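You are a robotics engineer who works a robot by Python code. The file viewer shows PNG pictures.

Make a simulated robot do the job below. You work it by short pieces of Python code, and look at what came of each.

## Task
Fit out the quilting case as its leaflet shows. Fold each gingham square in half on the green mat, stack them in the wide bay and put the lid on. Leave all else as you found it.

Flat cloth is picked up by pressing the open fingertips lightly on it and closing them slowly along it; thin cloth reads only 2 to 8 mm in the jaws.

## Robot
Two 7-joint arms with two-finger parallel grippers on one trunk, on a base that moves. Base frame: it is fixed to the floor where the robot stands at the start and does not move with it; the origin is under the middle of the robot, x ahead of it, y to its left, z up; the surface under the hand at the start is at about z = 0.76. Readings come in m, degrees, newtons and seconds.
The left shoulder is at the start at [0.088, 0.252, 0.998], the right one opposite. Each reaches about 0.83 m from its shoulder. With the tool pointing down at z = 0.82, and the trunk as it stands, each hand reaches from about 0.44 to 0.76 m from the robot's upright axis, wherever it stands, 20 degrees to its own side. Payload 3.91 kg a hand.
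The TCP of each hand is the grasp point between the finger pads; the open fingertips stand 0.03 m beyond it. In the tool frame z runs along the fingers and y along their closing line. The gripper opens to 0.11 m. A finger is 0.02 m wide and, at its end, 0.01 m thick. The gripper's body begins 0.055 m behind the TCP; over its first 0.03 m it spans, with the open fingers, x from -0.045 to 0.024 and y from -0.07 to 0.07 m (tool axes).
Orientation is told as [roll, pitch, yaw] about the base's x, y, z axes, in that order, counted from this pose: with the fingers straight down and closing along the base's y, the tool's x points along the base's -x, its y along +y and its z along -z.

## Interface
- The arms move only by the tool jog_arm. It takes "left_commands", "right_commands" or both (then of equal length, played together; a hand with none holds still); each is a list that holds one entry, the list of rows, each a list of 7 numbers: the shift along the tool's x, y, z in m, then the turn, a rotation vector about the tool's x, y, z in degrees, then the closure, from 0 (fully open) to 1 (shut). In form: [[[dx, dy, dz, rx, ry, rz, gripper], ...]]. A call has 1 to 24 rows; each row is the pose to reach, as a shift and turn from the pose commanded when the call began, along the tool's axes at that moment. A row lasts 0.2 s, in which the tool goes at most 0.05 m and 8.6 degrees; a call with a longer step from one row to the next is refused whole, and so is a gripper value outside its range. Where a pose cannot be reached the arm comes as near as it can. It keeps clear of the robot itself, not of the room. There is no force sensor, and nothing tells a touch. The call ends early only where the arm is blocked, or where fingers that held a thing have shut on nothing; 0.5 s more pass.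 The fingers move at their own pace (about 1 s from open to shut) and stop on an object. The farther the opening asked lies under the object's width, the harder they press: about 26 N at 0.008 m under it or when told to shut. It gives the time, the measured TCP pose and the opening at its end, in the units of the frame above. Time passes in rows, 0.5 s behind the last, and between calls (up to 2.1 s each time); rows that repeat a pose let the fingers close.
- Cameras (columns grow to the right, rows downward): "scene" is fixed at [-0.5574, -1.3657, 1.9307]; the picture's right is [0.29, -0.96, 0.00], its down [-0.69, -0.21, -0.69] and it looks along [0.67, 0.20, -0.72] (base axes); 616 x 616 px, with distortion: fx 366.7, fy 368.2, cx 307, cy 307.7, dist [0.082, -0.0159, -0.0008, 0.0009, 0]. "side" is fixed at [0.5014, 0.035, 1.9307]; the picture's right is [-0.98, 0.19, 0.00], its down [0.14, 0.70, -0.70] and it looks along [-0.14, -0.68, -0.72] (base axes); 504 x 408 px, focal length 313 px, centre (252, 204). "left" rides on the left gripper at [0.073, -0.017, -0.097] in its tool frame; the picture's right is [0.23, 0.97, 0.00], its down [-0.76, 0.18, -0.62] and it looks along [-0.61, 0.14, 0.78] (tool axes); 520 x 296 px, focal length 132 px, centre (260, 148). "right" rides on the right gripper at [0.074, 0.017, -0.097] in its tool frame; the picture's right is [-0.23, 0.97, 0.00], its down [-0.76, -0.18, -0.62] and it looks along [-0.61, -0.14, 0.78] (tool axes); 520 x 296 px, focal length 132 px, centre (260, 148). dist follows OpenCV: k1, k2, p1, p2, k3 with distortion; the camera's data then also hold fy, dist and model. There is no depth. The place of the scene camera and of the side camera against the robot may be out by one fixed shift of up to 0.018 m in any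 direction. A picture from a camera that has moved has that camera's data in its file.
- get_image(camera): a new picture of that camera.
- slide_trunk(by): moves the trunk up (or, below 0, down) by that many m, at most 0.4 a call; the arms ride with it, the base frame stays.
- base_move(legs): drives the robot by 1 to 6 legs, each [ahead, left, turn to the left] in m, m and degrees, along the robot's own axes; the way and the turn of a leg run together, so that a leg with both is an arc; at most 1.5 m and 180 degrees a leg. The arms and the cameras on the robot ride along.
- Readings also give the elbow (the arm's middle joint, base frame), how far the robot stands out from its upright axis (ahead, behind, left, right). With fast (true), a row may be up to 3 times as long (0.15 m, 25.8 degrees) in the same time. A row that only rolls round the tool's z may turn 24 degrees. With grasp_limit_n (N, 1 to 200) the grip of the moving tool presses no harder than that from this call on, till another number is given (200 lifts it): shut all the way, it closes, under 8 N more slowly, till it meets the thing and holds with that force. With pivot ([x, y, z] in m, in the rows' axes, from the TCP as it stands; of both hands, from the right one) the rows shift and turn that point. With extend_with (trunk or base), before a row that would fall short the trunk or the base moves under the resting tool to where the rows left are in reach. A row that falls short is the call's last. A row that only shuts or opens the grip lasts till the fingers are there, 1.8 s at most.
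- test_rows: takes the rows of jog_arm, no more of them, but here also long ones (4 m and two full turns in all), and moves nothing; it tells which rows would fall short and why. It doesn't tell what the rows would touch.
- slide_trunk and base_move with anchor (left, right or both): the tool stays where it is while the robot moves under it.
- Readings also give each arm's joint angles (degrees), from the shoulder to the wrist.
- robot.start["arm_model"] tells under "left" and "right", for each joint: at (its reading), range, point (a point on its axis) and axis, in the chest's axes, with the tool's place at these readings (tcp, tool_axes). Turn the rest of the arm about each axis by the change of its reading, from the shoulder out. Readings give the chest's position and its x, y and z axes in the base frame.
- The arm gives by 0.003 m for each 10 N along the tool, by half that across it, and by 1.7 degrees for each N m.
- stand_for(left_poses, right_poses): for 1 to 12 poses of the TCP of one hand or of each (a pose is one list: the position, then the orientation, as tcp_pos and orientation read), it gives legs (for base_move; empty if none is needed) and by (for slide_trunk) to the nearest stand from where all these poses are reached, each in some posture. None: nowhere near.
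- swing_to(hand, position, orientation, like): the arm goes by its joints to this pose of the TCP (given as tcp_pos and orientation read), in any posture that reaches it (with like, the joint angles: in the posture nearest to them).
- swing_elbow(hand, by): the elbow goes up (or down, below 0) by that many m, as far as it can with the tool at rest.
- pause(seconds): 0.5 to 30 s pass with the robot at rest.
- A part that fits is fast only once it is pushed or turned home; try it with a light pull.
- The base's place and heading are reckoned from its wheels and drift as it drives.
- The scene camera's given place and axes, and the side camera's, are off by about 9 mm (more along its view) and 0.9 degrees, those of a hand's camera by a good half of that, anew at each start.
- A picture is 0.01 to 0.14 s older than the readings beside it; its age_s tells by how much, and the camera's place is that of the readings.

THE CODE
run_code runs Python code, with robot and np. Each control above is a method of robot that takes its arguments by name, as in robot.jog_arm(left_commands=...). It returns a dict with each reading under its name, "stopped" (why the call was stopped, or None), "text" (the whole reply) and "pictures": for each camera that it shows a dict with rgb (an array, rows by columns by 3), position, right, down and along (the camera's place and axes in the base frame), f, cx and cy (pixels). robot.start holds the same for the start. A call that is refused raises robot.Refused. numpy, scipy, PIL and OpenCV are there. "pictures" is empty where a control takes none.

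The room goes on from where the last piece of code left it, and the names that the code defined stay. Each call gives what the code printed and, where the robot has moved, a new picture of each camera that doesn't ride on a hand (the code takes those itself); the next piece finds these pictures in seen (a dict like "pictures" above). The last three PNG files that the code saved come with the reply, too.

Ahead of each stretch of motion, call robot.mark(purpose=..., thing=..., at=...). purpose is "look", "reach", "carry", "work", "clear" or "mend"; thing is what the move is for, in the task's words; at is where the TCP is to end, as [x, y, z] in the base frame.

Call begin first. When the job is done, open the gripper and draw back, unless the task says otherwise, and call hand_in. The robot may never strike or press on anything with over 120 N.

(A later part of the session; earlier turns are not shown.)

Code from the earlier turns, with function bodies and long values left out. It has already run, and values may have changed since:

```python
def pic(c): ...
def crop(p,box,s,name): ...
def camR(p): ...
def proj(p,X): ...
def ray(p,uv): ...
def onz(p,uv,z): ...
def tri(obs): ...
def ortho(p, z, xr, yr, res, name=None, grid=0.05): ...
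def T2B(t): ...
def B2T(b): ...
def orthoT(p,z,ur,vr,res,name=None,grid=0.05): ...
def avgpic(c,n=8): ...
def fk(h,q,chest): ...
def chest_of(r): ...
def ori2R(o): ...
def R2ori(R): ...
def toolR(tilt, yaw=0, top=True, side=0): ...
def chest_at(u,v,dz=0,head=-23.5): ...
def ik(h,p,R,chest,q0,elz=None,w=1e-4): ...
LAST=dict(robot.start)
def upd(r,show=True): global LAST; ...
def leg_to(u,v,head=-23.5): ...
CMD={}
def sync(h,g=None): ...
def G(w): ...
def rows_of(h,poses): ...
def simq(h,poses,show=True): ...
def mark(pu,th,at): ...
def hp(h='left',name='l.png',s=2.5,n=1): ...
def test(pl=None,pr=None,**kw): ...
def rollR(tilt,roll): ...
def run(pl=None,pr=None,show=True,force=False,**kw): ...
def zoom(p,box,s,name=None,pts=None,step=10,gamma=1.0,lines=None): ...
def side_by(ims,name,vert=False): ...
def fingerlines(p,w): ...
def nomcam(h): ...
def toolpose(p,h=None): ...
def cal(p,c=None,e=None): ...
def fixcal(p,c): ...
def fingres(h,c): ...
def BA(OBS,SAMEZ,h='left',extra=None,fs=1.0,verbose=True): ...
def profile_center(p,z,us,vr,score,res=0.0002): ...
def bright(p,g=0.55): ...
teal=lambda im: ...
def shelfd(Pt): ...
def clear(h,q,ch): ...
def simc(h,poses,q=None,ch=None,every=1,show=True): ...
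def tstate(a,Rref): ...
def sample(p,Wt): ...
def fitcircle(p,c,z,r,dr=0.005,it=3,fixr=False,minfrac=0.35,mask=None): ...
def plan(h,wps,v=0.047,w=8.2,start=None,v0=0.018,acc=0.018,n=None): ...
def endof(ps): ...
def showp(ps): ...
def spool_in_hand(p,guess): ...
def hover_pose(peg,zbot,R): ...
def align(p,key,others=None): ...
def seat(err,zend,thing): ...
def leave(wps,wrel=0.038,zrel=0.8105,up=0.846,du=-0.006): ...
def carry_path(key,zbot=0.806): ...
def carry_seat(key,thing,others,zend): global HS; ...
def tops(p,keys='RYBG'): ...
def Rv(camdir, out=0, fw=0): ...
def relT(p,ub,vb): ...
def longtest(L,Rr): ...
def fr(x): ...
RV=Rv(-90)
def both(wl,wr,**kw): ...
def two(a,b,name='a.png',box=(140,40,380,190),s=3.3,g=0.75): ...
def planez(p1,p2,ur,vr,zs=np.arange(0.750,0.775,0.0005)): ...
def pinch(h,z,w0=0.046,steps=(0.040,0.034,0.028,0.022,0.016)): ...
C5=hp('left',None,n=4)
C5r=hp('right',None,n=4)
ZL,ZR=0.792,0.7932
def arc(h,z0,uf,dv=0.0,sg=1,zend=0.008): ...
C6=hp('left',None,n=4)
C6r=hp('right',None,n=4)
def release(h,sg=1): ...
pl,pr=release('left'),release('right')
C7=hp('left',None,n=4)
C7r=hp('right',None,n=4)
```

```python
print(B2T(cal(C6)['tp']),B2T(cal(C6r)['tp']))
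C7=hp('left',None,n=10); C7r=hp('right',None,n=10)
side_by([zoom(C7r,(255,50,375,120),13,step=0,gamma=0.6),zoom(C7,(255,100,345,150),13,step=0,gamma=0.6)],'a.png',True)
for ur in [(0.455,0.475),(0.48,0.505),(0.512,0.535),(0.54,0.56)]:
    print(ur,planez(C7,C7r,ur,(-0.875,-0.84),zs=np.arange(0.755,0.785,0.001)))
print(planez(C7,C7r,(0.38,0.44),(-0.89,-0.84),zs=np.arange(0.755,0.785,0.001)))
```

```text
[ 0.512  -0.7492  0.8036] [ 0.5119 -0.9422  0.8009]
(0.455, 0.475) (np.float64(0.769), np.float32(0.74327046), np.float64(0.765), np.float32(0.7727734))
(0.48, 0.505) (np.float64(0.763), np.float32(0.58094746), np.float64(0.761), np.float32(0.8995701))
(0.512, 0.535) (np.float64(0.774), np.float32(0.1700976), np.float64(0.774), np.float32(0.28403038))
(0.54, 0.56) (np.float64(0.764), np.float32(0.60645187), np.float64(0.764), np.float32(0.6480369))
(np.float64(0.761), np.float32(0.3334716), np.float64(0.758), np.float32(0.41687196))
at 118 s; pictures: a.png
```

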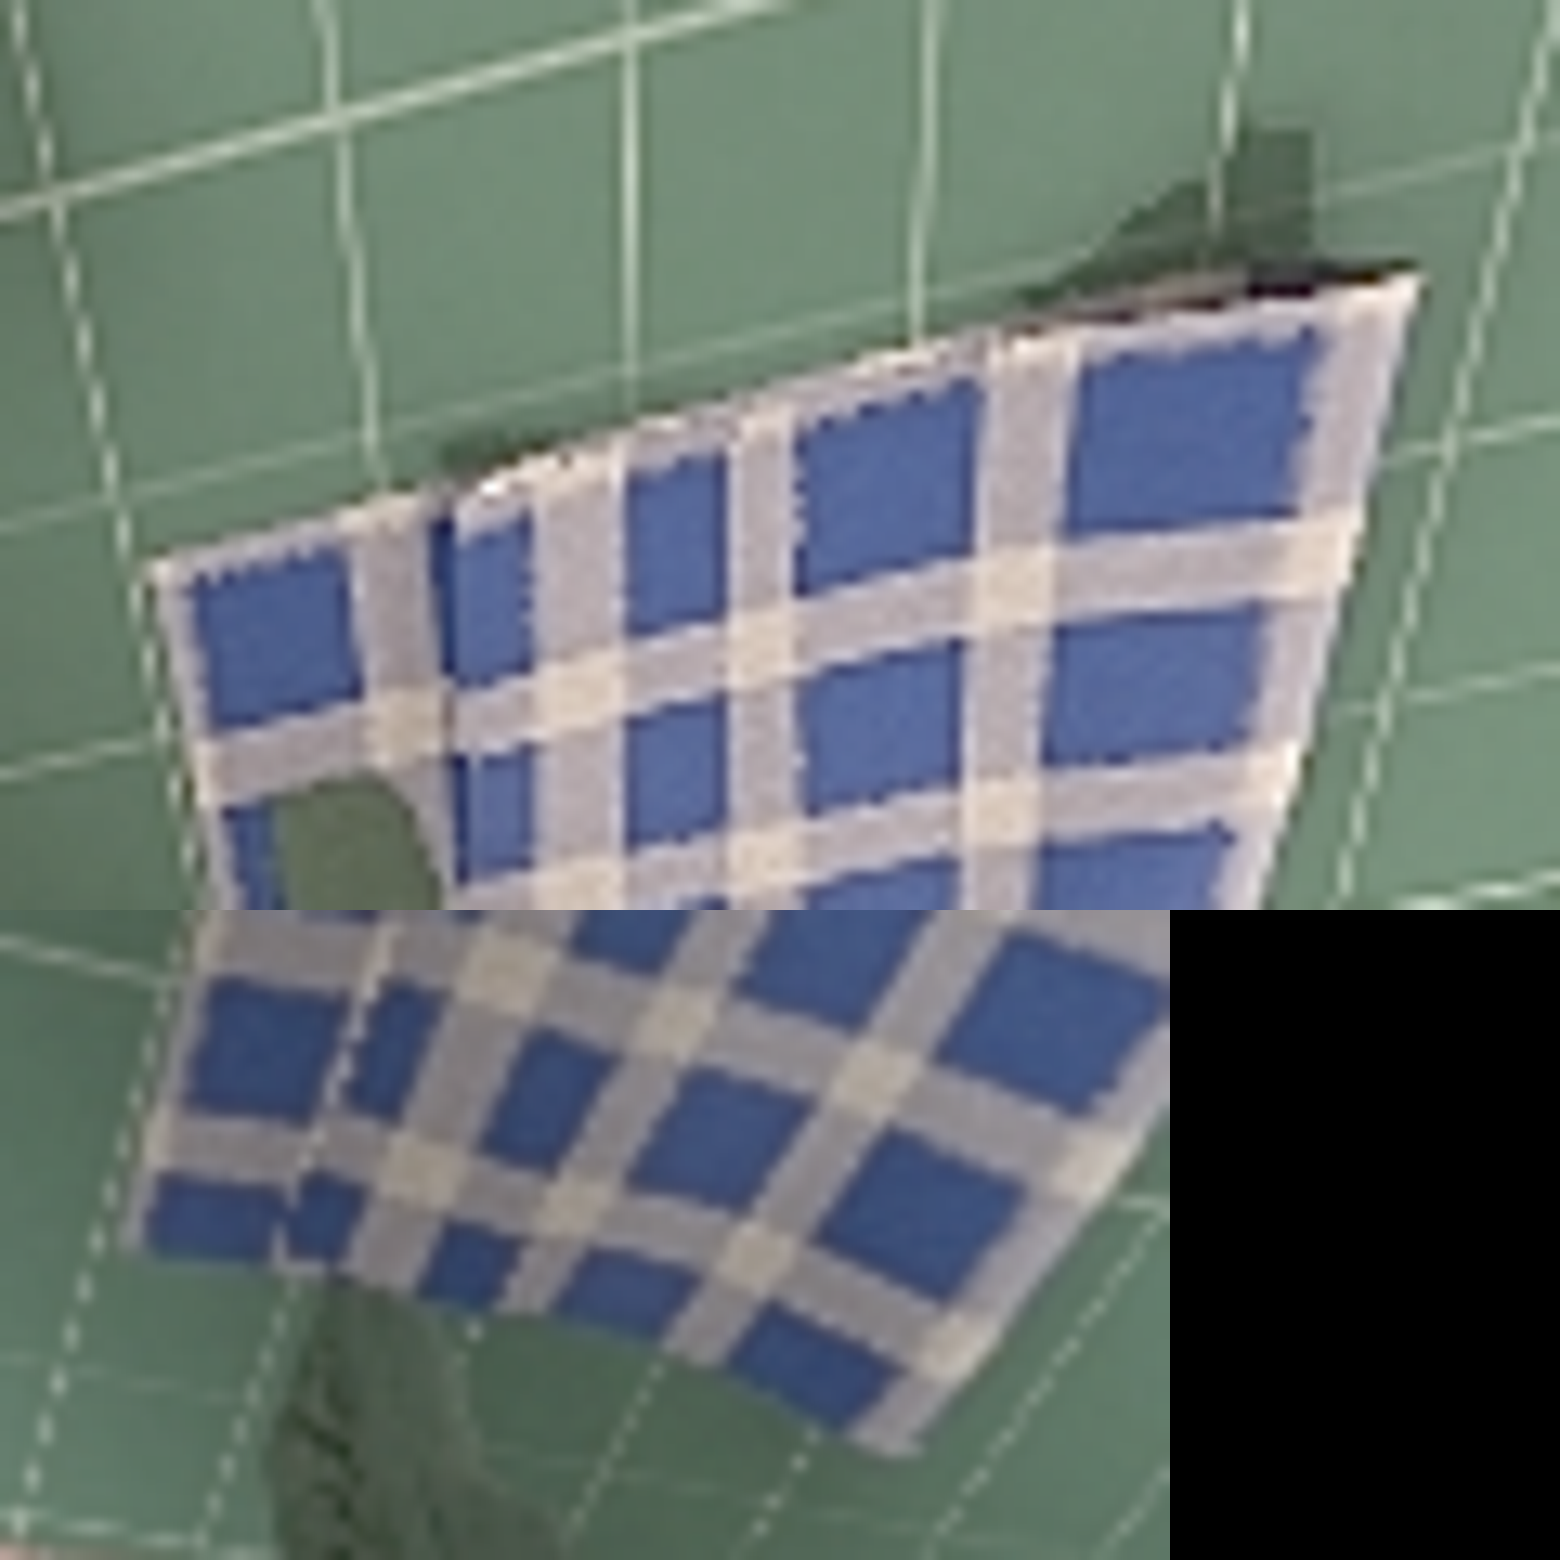

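```python
tl=(0.462,-0.7485,0.7935); tr=(0.457,-0.9405,0.7945)
pl,pr=both([((tl[0]+0.02,tl[1],0.832),None,None),((tl[0],tl[1],0.812),None,None,0.010),(tl,None,None,0.003)],[((tr[0]+0.02,tr[1],0.832),None,None),((tr[0],tr[1],0.812),None,None,0.010),(tr,None,None,0.003)],v=0.035,v0=0.012,acc=0.012); showp(pl)
mark('mend','blue gingham square',tl)
r=run(pl,pr)
C8=hp('left',None,n=4); C8r=hp('right',None,n=4); two(C8,C8r,'b.png',box=(160,40,360,190),s=4)
```

```text
7 [ 0.552 -0.749  0.845] [ 0.526 -0.749  0.843] [ 0.495 -0.749  0.836] [ 0.471 -0.748  0.826] [ 0.462 -0.749  0.813] [ 0.462 -0.748  0.801] [ 0.462 -0.748  0.794]
left T [ 0.4621 -0.7485  0.794 ] err mm [ 0.1 -0.   0.5] deg [ 0.1 -0.1  0.1] w 0.0363 el [ 0.404 -0.446  0.978] q [121.   6. -88.  90. -94.  92.  -5.] chestz 1.0141 t 119.4
right T [ 0.4566 -0.9397  0.7949] err mm [-0.4  0.8  0.4] deg [-0.1 -0.2  0.1] w 0.0363 el [ 0.293 -1.179  1.091] q [-29. 133.  55. 116.  99. -69. -28.] chestz 1.0141 t 119.4
at 120 s; pictures: scene, side, b.png
```

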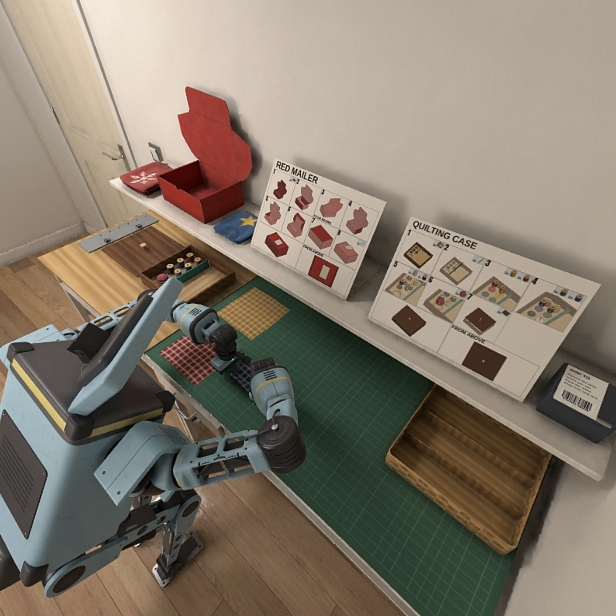

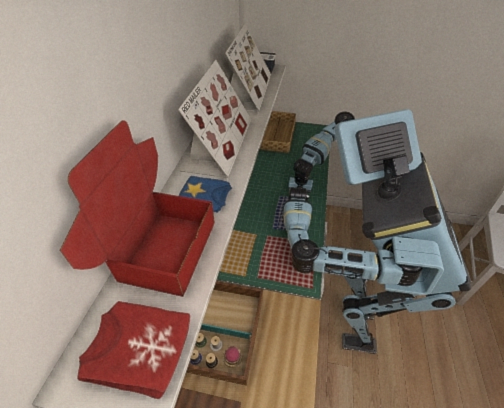

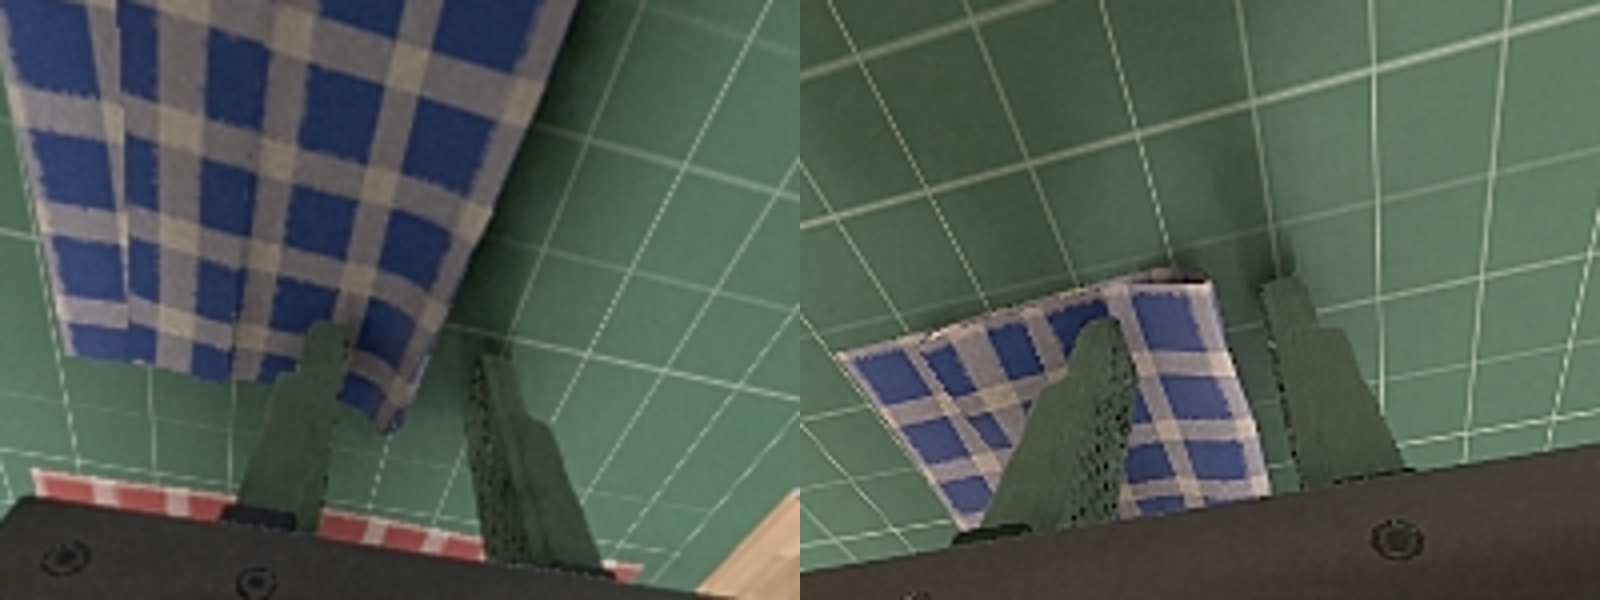

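```python
def pinch_static(h,z,w0,dirT=(1,0),steps=(0.031,0.025,0.019,0.013,0.007),k=1.0):
    c=B2T(CMD[h]['p']); R=CMD[h]['R']; d=np.array([*dirT,0])
    P_=lambda w:T2B(np.array([c[0],c[1],z])+k*d*(w0-w)/2)
    out=[(P_(w),R,G(w)) for w in steps]+[(P_(0.003),R,1.0)]
    return out+[out[-1]]
mark('mend','blue gingham square',(0.478,-0.7485,0.792))
r=run(pinch_static('left',0.7922,0.036),pinch_static('right',0.7932,0.036))
C9=hp('left',None,n=4); C9r=hp('right',None,n=4); two(C9,C9r,'b.png',box=(160,40,360,190),s=4)
```

```text
left T [ 0.4778 -0.7489  0.7934] err mm [-0.7 -0.4  1.2] deg [-0.  -0.1 -0. ] w 0.002 el [ 0.404 -0.449  0.978] q [121.   5. -88.  86. -94.  91.  -8.] chestz 1.0141 t 121.3
right T [ 0.4732 -0.9398  0.7945] err mm [-0.3  0.7  1.3] deg [-0.2 -0.   0.2] w 0.0095 el [ 0.3   -1.171  1.09 ] q [-30. 135.  56. 112. 100. -69. -31.] chestz 1.0141 t 121.3
at 121 s; pictures: scene, side, b.png
```

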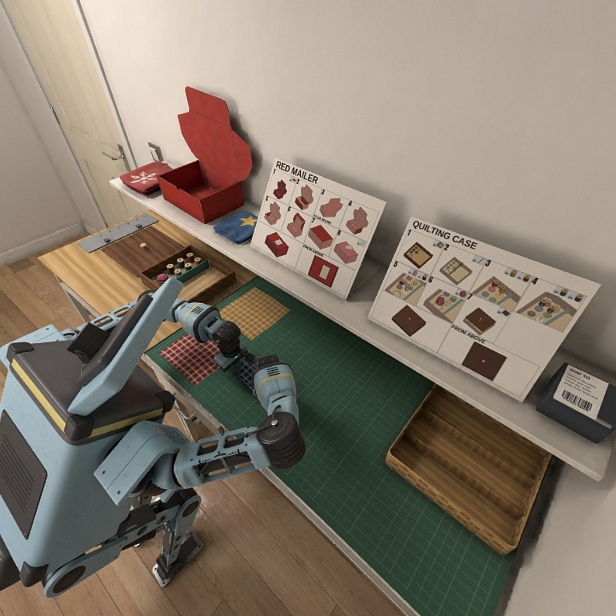

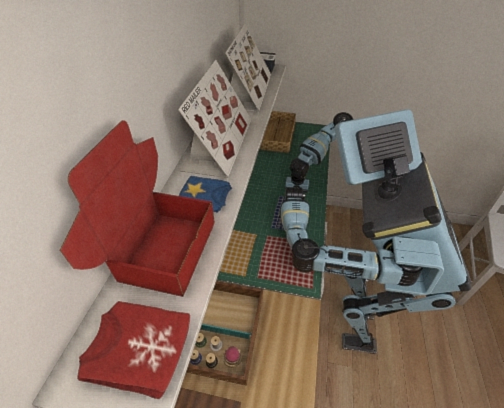

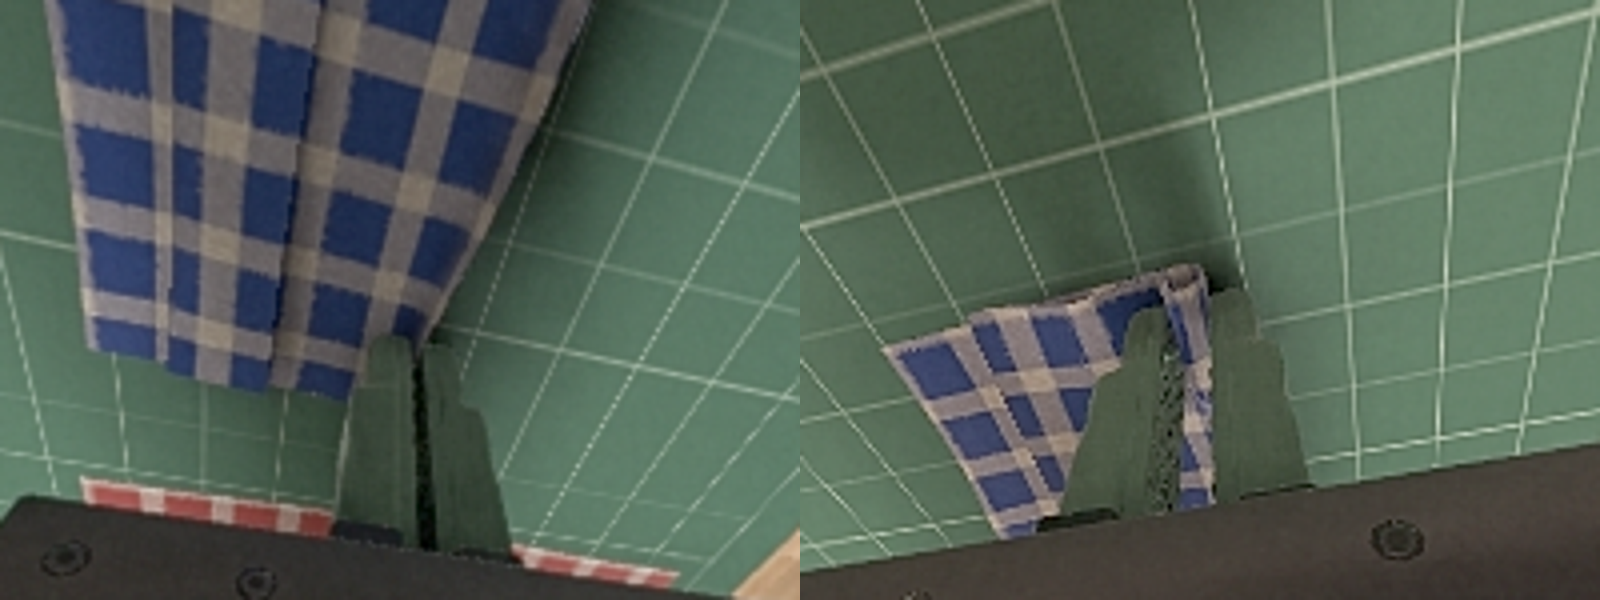

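```python
cl,cr=B2T(CMD['left']['p']),B2T(CMD['right']['p'])
pl,pr=both([((cl[0]+0.015,cl[1],0.83),None,None),((cl[0]+0.055,cl[1],0.88),None,None),((0.553,cl[1],0.908),None,None)],[((cr[0]+0.015,cr[1],0.831),None,None),((cr[0]+0.055,cr[1],0.881),None,None),((0.549,cr[1],0.909),None,None)],v=0.025,v0=0.008,acc=0.008); showp(pl)
mark('mend','blue gingham square',B2T(pl[-1][0]))
r=run(pl,pr)
C10=hp('left',None,n=4); C10r=hp('right',None,n=4); two(C10,C10r,'b.png',box=(180,0,340,190),s=5)
side_by([zoom(pic('scene'),(200,300,330,430),6,step=0),zoom(pic('side'),(250,150,340,250),7.8,step=0)],'a.png')
```

```text
8 [ 0.481 -0.748  0.802] [ 0.487 -0.748  0.817] [ 0.497 -0.748  0.836] [ 0.51  -0.748  0.853] [ 0.525 -0.748  0.87 ] [ 0.538 -0.748  0.886] [ 0.547 -0.748  0.9  ] [ 0.553 -0.748  0.908]
left T [ 0.553  -0.7492  0.9086] err mm [ 0.  -0.7  0.6] deg [ 0.1 -0.2  0.1] w 0.002 el [ 0.4   -0.487  1.043] q [132.  -1. -82.  63. -88. 100. -24.] chestz 1.014 t 123.5
right T [ 0.5491 -0.9396  0.9095] err mm [0.1 0.9 0.5] deg [-0.1  0.1  0.3] w 0.0092 el [ 0.313 -1.136  1.127] q [-25. 142.  63.  90. 113. -83. -45.] chestz 1.014 t 123.5
at 125 s; pictures: scene, side, b.png, a.png
```

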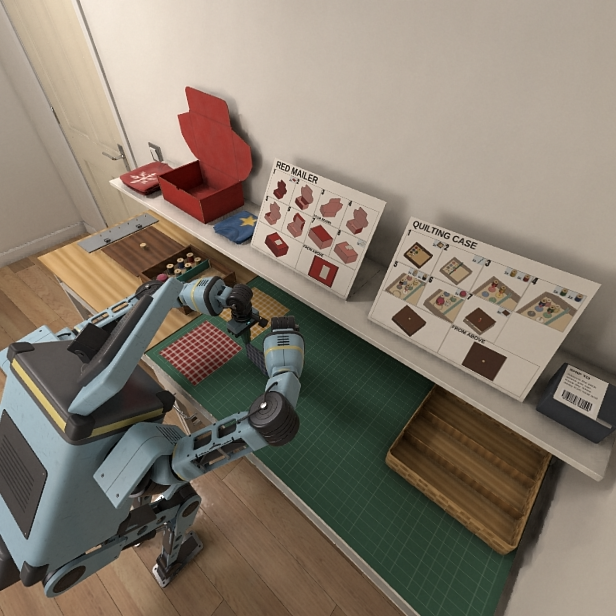

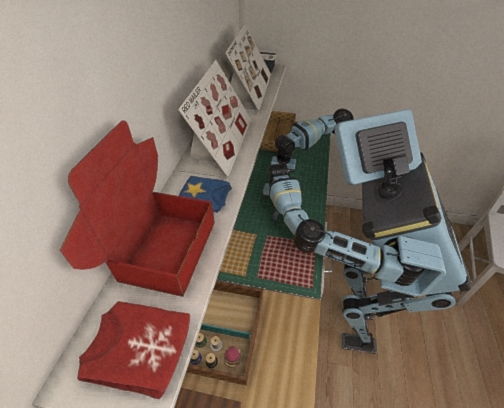

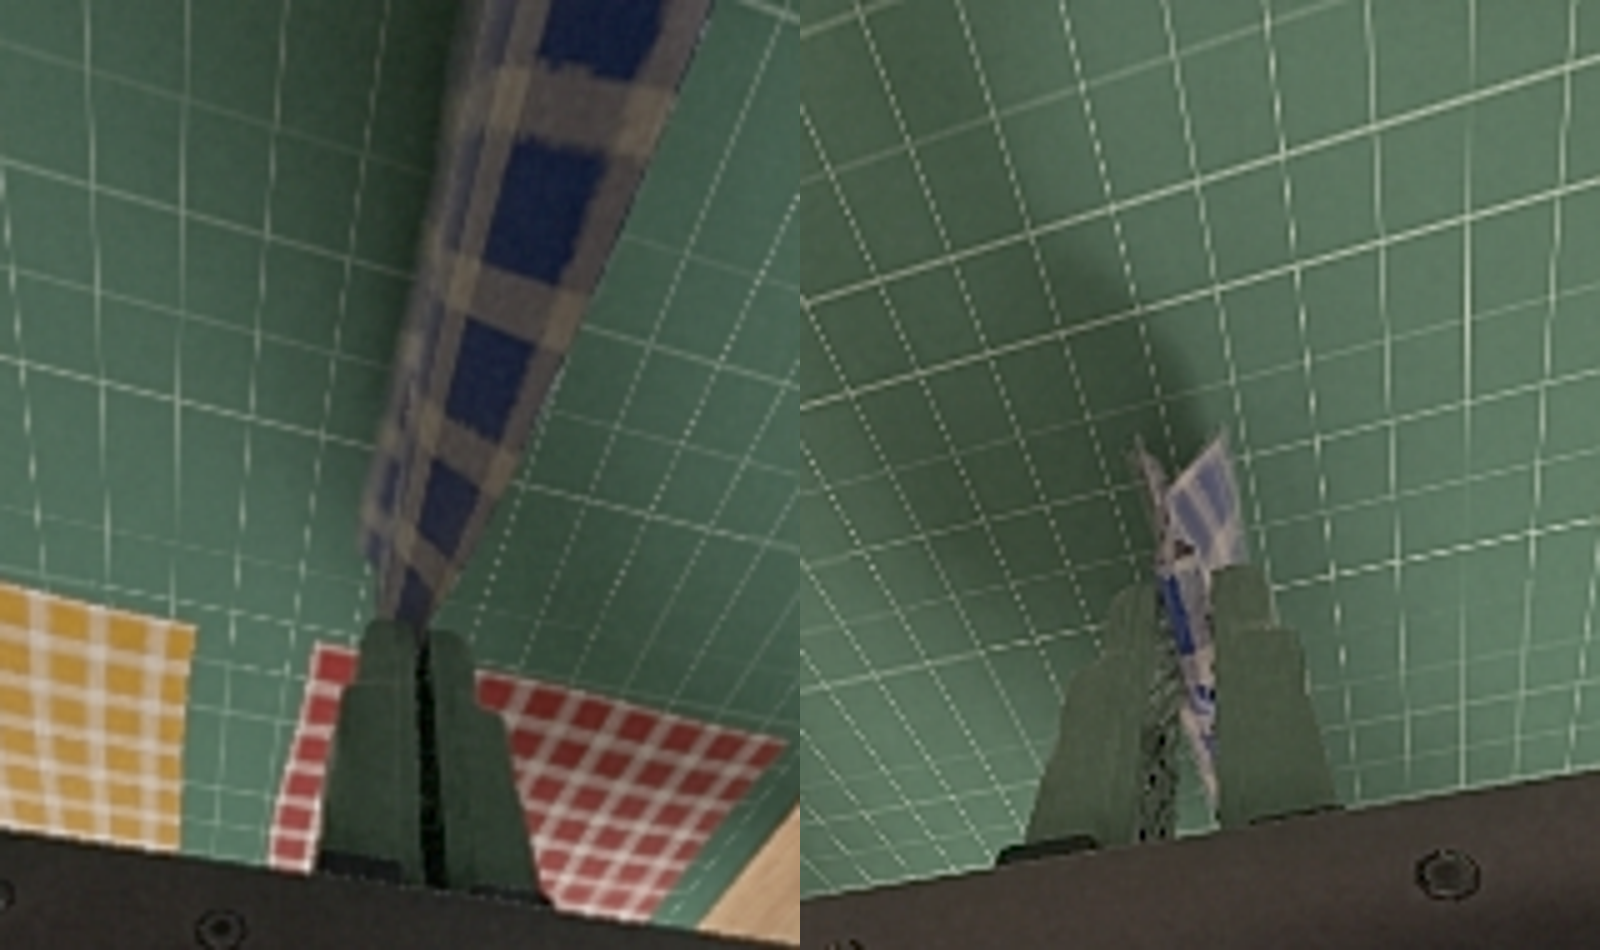

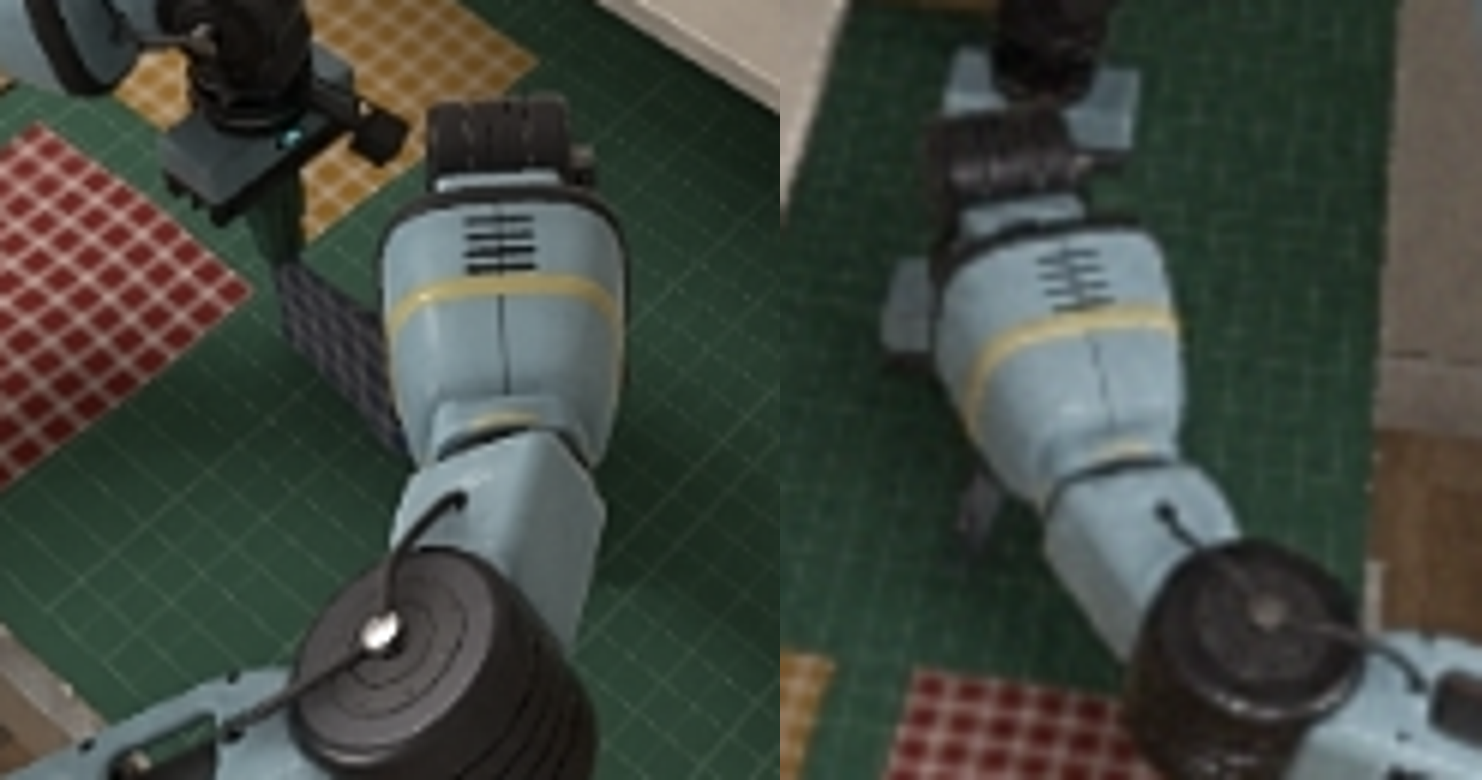

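```python
def onv(p,uv,v):
    d=B2T(ray(p,uv)); o=B2T(p['position']); return o+d*(v-o[1])/d[1]
def onu(p,uv,u):
    d=B2T(ray(p,uv)); o=B2T(p['position']); return o+d*(u-o[0])/d[0]
a=cal(C10r); print(B2T(a['position']))
for uv in [(180+(1137-800)/5,432/5),(180+(1224-800)/5,427/5),(180+(1170-800)/5,570/5)]: print(onv(a,uv,-0.957))
C10r=hp('right',None,n=10); C10=hp('left',None,n=10)
side_by([zoom(C10r,(235,75,285,135),14,step=0,gamma=0.6),zoom(C10,(235,60,305,135),11.2,step=0,gamma=0.5)],'a.png')
```

```text
[ 0.5332 -1.0048  1.0036]
[ 0.5658 -0.957   0.7769]
[ 0.5378 -0.957   0.798 ]
[ 0.5504 -0.957   0.8902]
at 125 s; pictures: a.png
```

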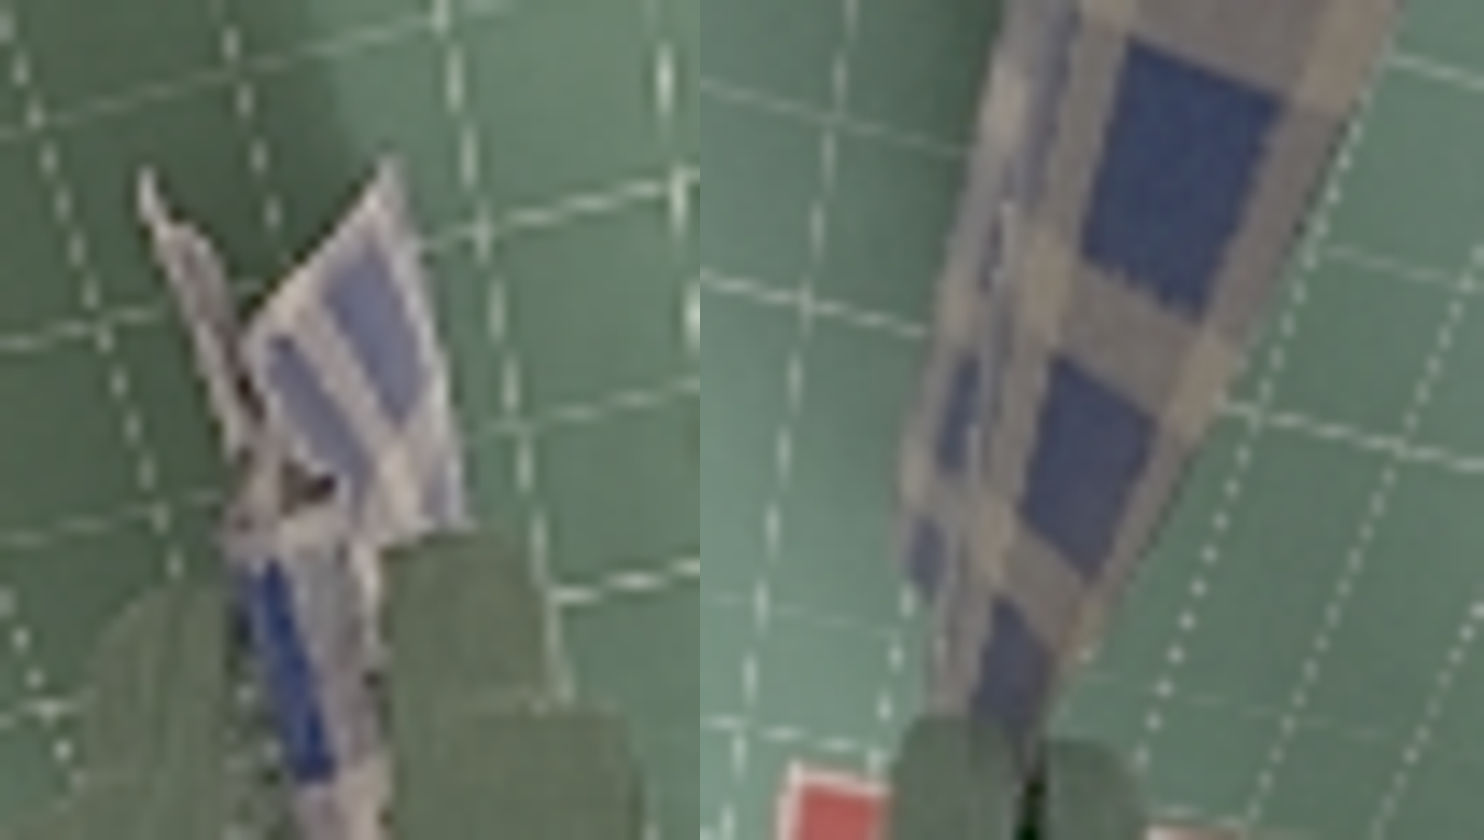

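```python
def laypath(h,zc,du=(0.02,0.05,0.085,0.115,0.138),hs=(0.101,0.086,0.064,0.036,0.012),sg=-1,dv=0.0):
    c=B2T(CMD[h]['p'])
    return [((c[0]+sg*d,c[1]+dv*d/du[-1],zc+hh),None,None) for d,hh in zip(du,hs)]
pl,pr=both(laypath('left',0.7925),laypath('right',0.7935),v=0.022,v0=0.012,acc=0.008); showp(pl)
mark('mend','blue gingham square',B2T(pl[-1][0]))
r=run(pl,pr)
C11=hp('left',None,n=4); C11r=hp('right',None,n=4); two(C11,C11r,'b.png',box=(100,20,340,190),s=3.3)
side_by([orthoT(bright(cal(C11),0.7),0.765,(0.38,0.58),(-0.88,-0.70),0.0003,grid=0.02),orthoT(bright(cal(C11r),0.7),0.766,(0.38,0.58),(-1.02,-0.84),0.0003,grid=0.02)],'a.png')
```

```text
9 [ 0.541 -0.748  0.899] [ 0.523 -0.748  0.888] [ 0.503 -0.748  0.879] [ 0.485 -0.748  0.868] [ 0.467 -0.748  0.856] [ 0.451 -0.748  0.842] [ 0.436 -0.748  0.827] [ 0.423 -0.748  0.813] [ 0.415 -0.748  0.804]
left T [ 0.4144 -0.7491  0.8049] err mm [-0.6 -0.6  0.4] deg [ 0.  -0.2 -0. ] w 0.002 el [ 0.404 -0.44   0.98 ] q [122.   7. -87. 100. -94.  93.   4.] chestz 1.0141 t 127.1
right T [ 0.4106 -0.9399  0.8054] err mm [-0.4  0.6 -0.1] deg [-0.3 -0.1  0.2] w 0.0092 el [ 0.271 -1.196  1.096] q [-26. 129.  55. 126.  97. -70. -23.] chestz 1.0141 t 127.1
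at 127 s; pictures: scene, side, b.png, a.png
```

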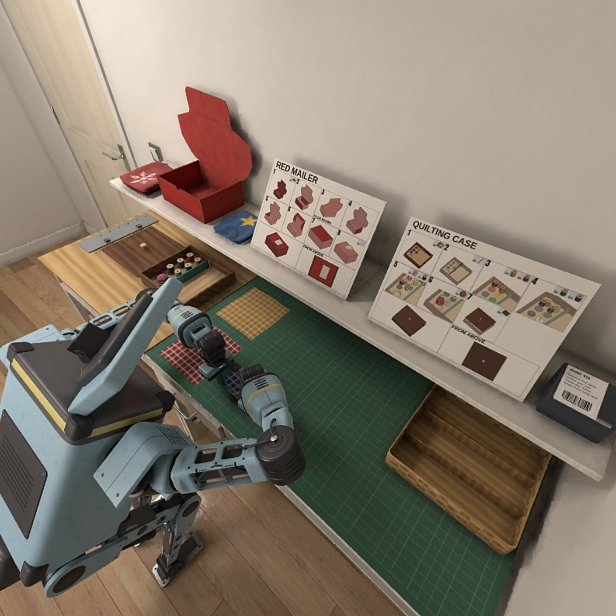

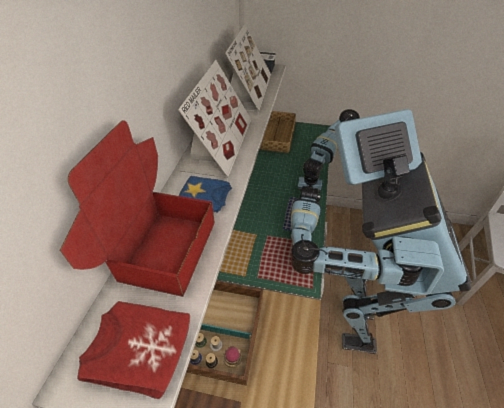

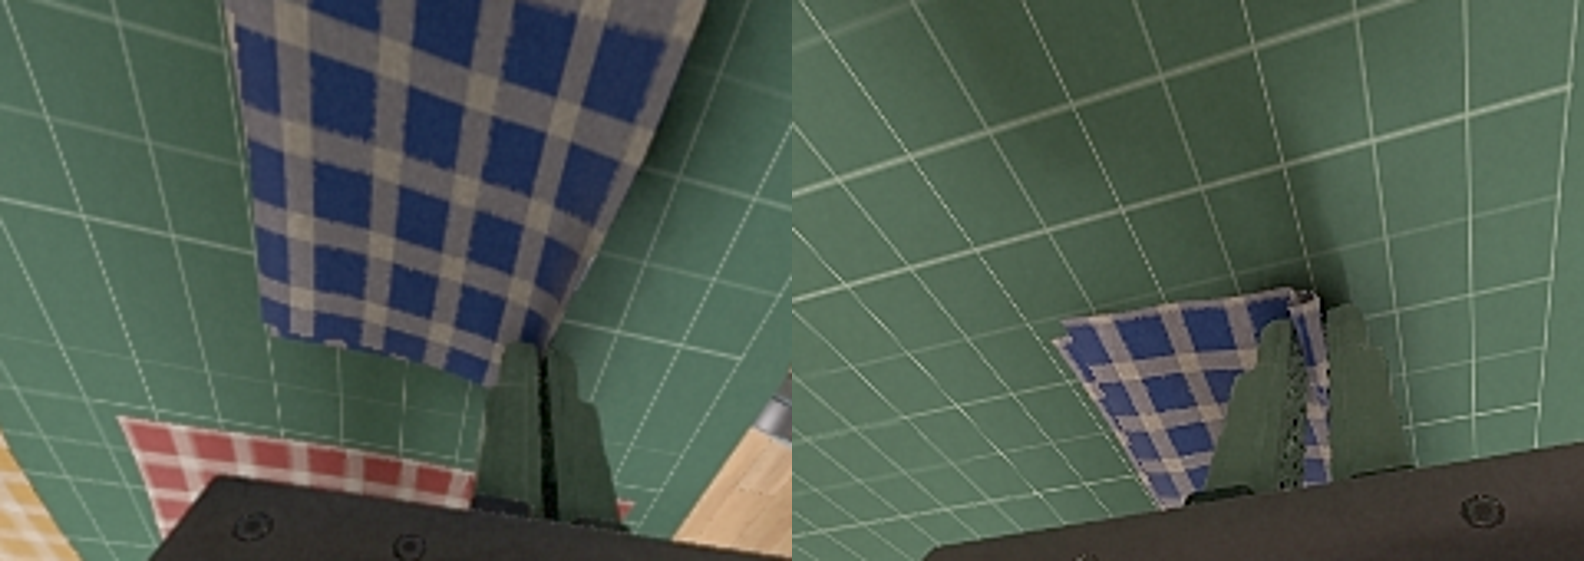

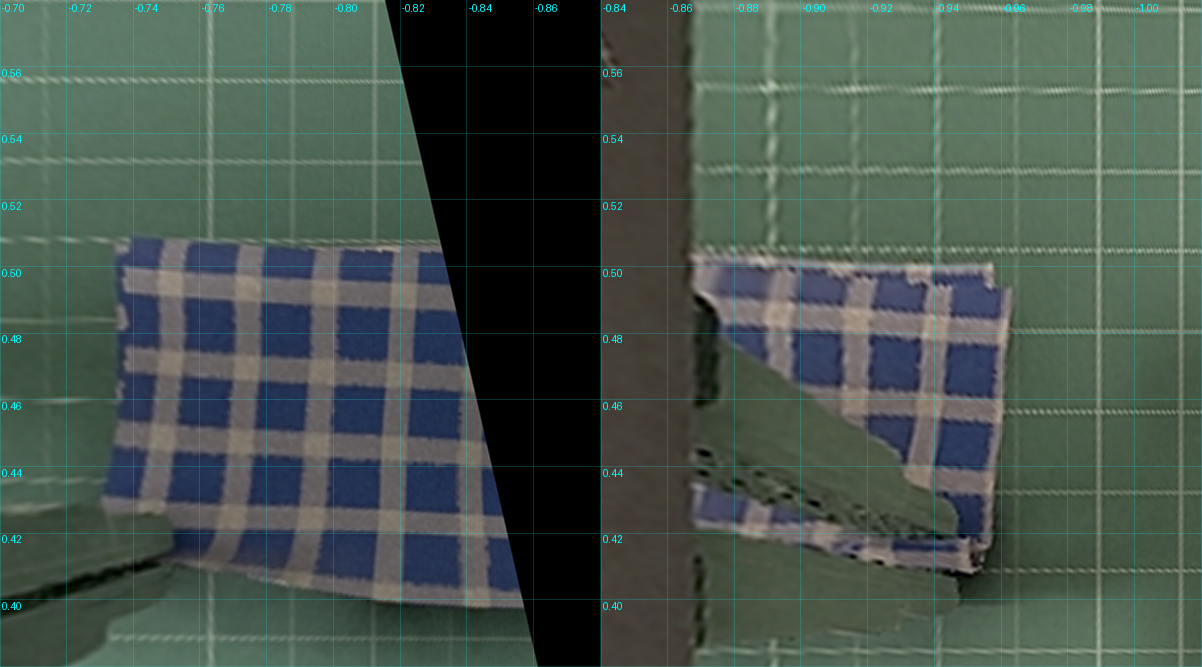

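```python
def release(h,dirT=(-1,0),seq=[(0.002,-0.002,0.016),(0.007,0.0,0.026),(0.014,0.006,0.034),(0.021,0.018,0.038),(0.025,0.036,0.040),(0.026,0.050,0.040)]):
    c=B2T(CMD[h]['p']); R=CMD[h]['R']; d=np.array([*dirT,0])
    return [(T2B(c+d*du+[0,0,dz]),R,G(w)) for du,dz,w in seq]
pl,pr=release('left'),release('right')
mark('clear','blue gingham square',B2T(pl[-1][0]))
r=run(pl,pr)
C12=hp('left',None,n=4); C12r=hp('right',None,n=4); two(C12,C12r,'b.png',box=(100,20,340,190),s=3.3)
side_by([orthoT(bright(cal(C12),0.7),0.765,(0.36,0.54),(-0.92,-0.70),0.0003,grid=0.02),orthoT(bright(cal(C12r),0.7),0.766,(0.36,0.54),(-1.02,-0.82),0.0003,grid=0.02)],'a.png')
```

```text
left T [ 0.3892 -0.7491  0.8548] err mm [ 0.2 -0.6  0.3] deg [ 0.  -0.2  0.1] w 0.0407 el [ 0.404 -0.443  1.006] q [126.   6. -83. 104. -88.  97.   9.] chestz 1.0141 t 128.9
right T [ 0.3845 -0.9397  0.856 ] err mm [-0.5  0.8  0.5] deg [-0.3 -0.1  0.2] w 0.0385 el [ 0.248 -1.207  1.117] q [-18. 126.  57. 131. 104. -75. -22.] chestz 1.0141 t 128.9
at 129 s; pictures: scene, side, b.png, a.png
```

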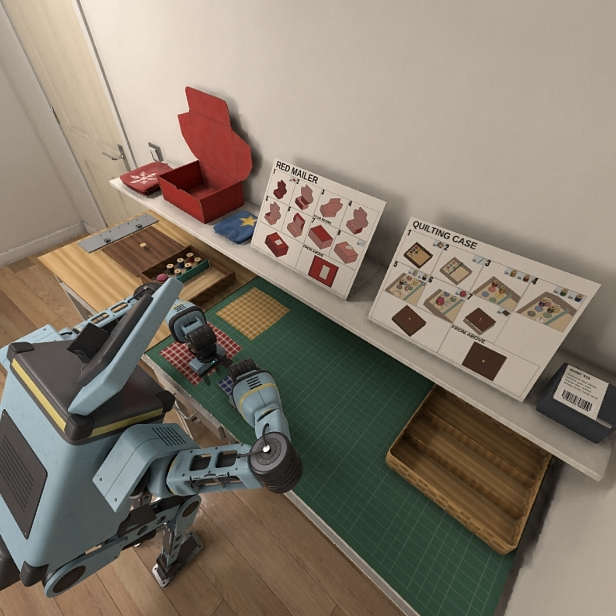

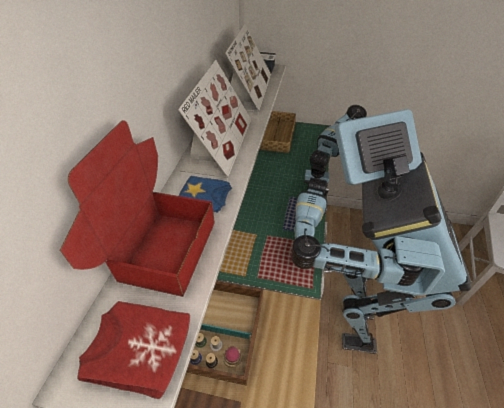

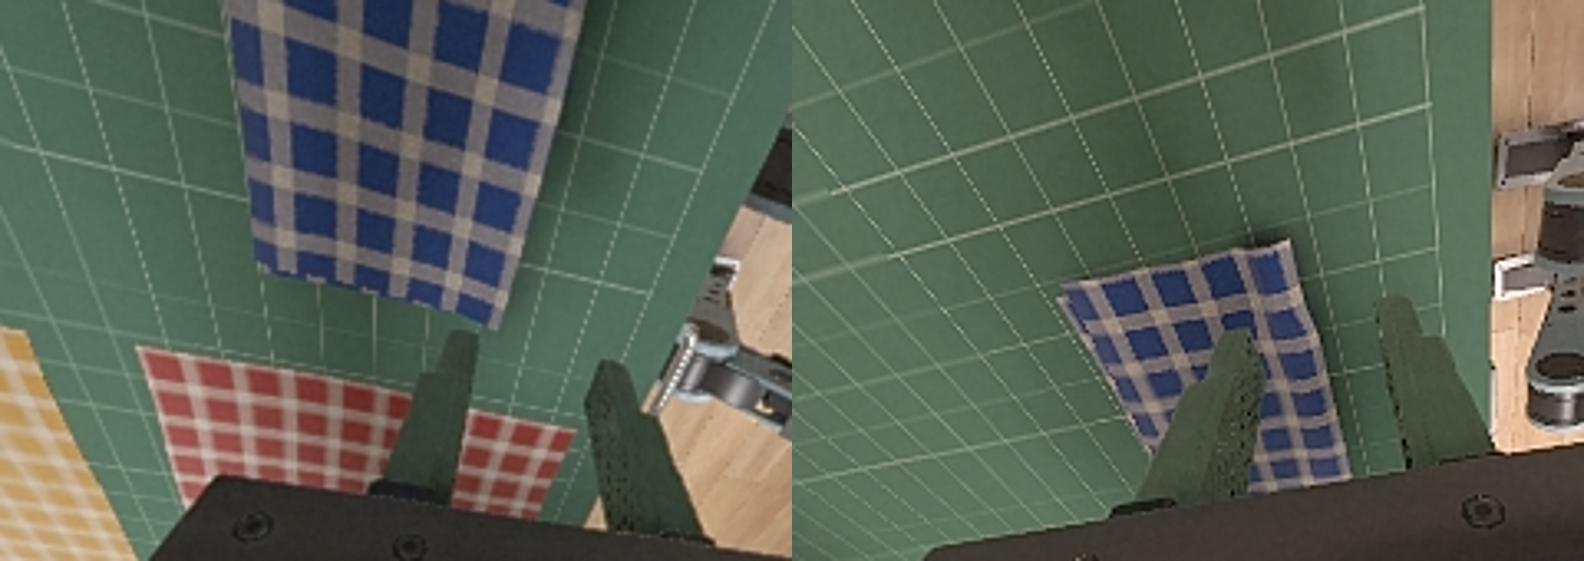

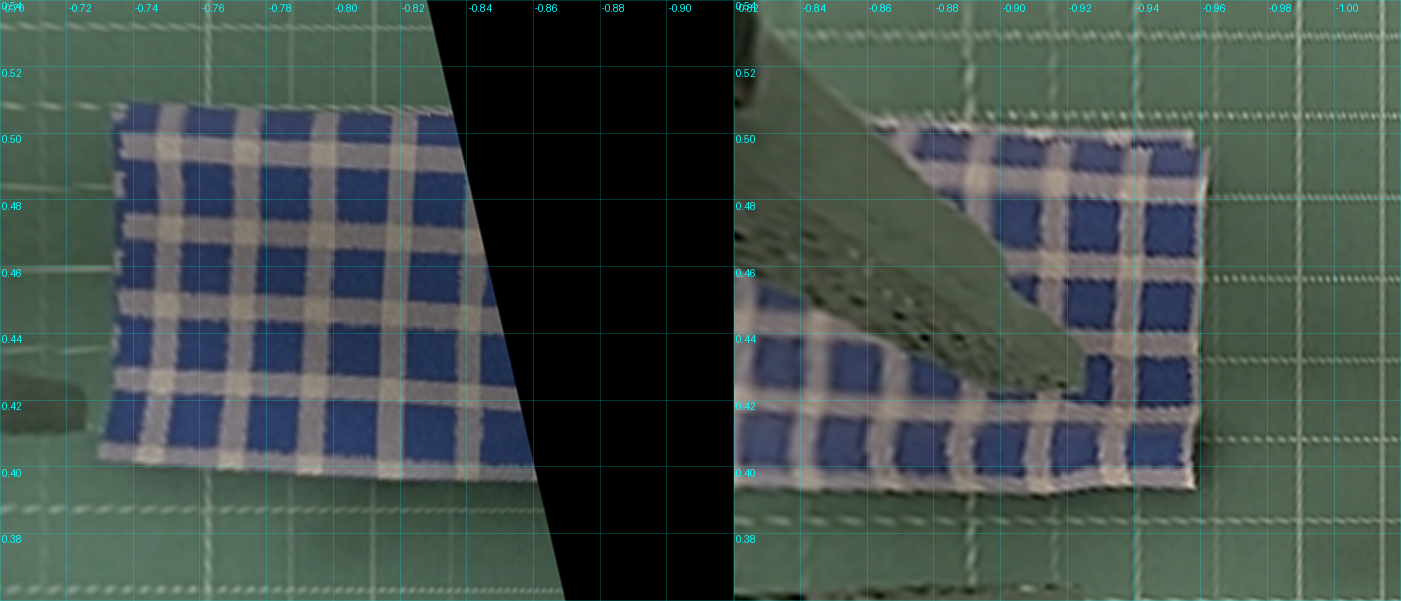

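```python
ch=chest_of(LAST); qR0=np.array(LAST['right_joint angles'])
tl=(0.463,-0.476,0.83); tr=(0.463,-0.665,0.83)
pl,pr=both([((0.43,-0.58,0.855),None,None),(tl,None,None)],[((0.43,-0.77,0.855),None,None),(tr,None,None)])
print(test(pl,pr))
for name,t in [('red',(0.463,-0.665,0.87)),('mid',(0.40,-0.94,0.90)),('out',(0.37,-1.15,0.88))]:
    q1,e=ik('right',T2B(t),RV,ch,np.array([125,20,-90,100,92,-92,-20.]),elz=1.03); print(name,q1.round(0),e)
    for s in np.linspace(0,1,9):
        p,R,pts=fk('right',qR0*(1-s)+q1*s,ch); print('  ',B2T(p).round(3),B2T(R[:,2]).round(2),B2T(pts[3]).round(2))
```

```text
right hand would fall short: row 4, 5, 6, 7, 8 (row 4: joint 2 at its end (1 is at the shoulder); short by 0.02 m and 0.0 degrees; the last pose is in reach with the trunk moved by 0.2 m; with extend_with the robot looks for a place from which the rows are in reach)
red [130.   7. -85.  91.  94. -95.  -7.] 2.225530326042718e-08
   [ 0.385 -0.94   0.856] [ 0.   -0.01 -1.  ] [ 0.25 -1.21  1.12]
   [ 0.405 -1.048  0.876] [ 0.08  0.02 -1.  ] [ 0.16 -1.25  1.1 ]
   [ 0.4   -1.112  0.863] [ 0.12  0.15 -0.98] [ 0.1  -1.28  1.04]
   [ 0.407 -1.114  0.823] [ 0.13  0.36 -0.93] [ 0.09 -1.28  0.96]
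   [ 0.437 -1.051  0.791] [ 0.08  0.54 -0.84] [ 0.14 -1.25  0.88]
   [ 0.472 -0.944  0.791] [-0.04  0.63 -0.77] [ 0.22 -1.2   0.85]
   [ 0.486 -0.825  0.818] [-0.18  0.57 -0.8 ] [ 0.31 -1.13  0.87]
   [ 0.475 -0.725  0.849] [-0.19  0.34 -0.92] [ 0.38 -1.05  0.94]
   [ 0.463 -0.665  0.87 ] [ 0.  0. -1.] [ 0.4  -0.97  1.03]
mid [ 132.   56.  -80.  126.  102. -100.  -20.] 3.786473835876976e-08
   [ 0.385 -0.94   0.856] [ 0.   -0.01 -1.  ] [ 0.25 -1.21  1.12]
   [ 0.387 -1.022  0.88 ] [ 0.05 -0.06 -1.  ] [ 0.18 -1.24  1.13]
   [ 0.374 -1.077  0.889] [ 0.06 -0.03 -1.  ] [ 0.12 -1.26  1.11]
   [ 0.361 -1.098  0.882] [ 0.07  0.06 -1.  ] [ 0.09 -1.28  1.06]
   [ 0.36  -1.088  0.868] [ 0.06  0.18 -0.98] [ 0.09 -1.28  1.01]
   [ 0.37  -1.053  0.86 ] [ 0.03  0.26 -0.96] [ 0.12 -1.28  0.98]
   [ 0.383 -1.008  0.865] [-0.01  0.28 -0.96] [ 0.17 -1.27  0.96]
   [ 0.393 -0.966  0.879] [-0.03  0.19 -0.98] [ 0.23 -1.24  0.98]
   [ 0.4  -0.94  0.9 ] [ 0.  0. -1.] [ 0.27 -1.21  1.03]
out [ 170.   89. -122.  121.   97. -100.  -58.] 7.126132409966721e-06
   [ 0.385 -0.94   0.856] [ 0.   -0.01 -1.  ] [ 0.25 -1.21  1.12]
   [ 0.392 -1.035  0.889] [ 0.06 -0.15 -0.99] [ 0.18 -1.23  1.15]
   [ 0.375 -1.113  0.913] [ 0.07 -0.2  -0.98] [ 0.11 -1.25  1.15]
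   [ 0.349 -1.164  0.915] [ 0.07 -0.16 -0.98] [ 0.06 -1.26  1.13]
   [ 0.331 -1.185  0.899] [ 0.07 -0.07 -1.  ] [ 0.03 -1.27  1.08]
   [ 0.33  -1.183  0.879] [ 0.06  0.02 -1.  ] [ 0.03 -1.28  1.04]
   [ 0.342 -1.168  0.866] [ 0.05  0.08 -1.  ] [ 0.04 -1.28  1.01]
   [ 0.358 -1.153  0.867] [ 0.02  0.07 -1.  ] [ 0.07 -1.28  1.  ]
   [ 0.37 -1.15  0.88] [-0.  0. -1.] [ 0.1  -1.28  1.01]
at 129 s; pictures: scene, side
```

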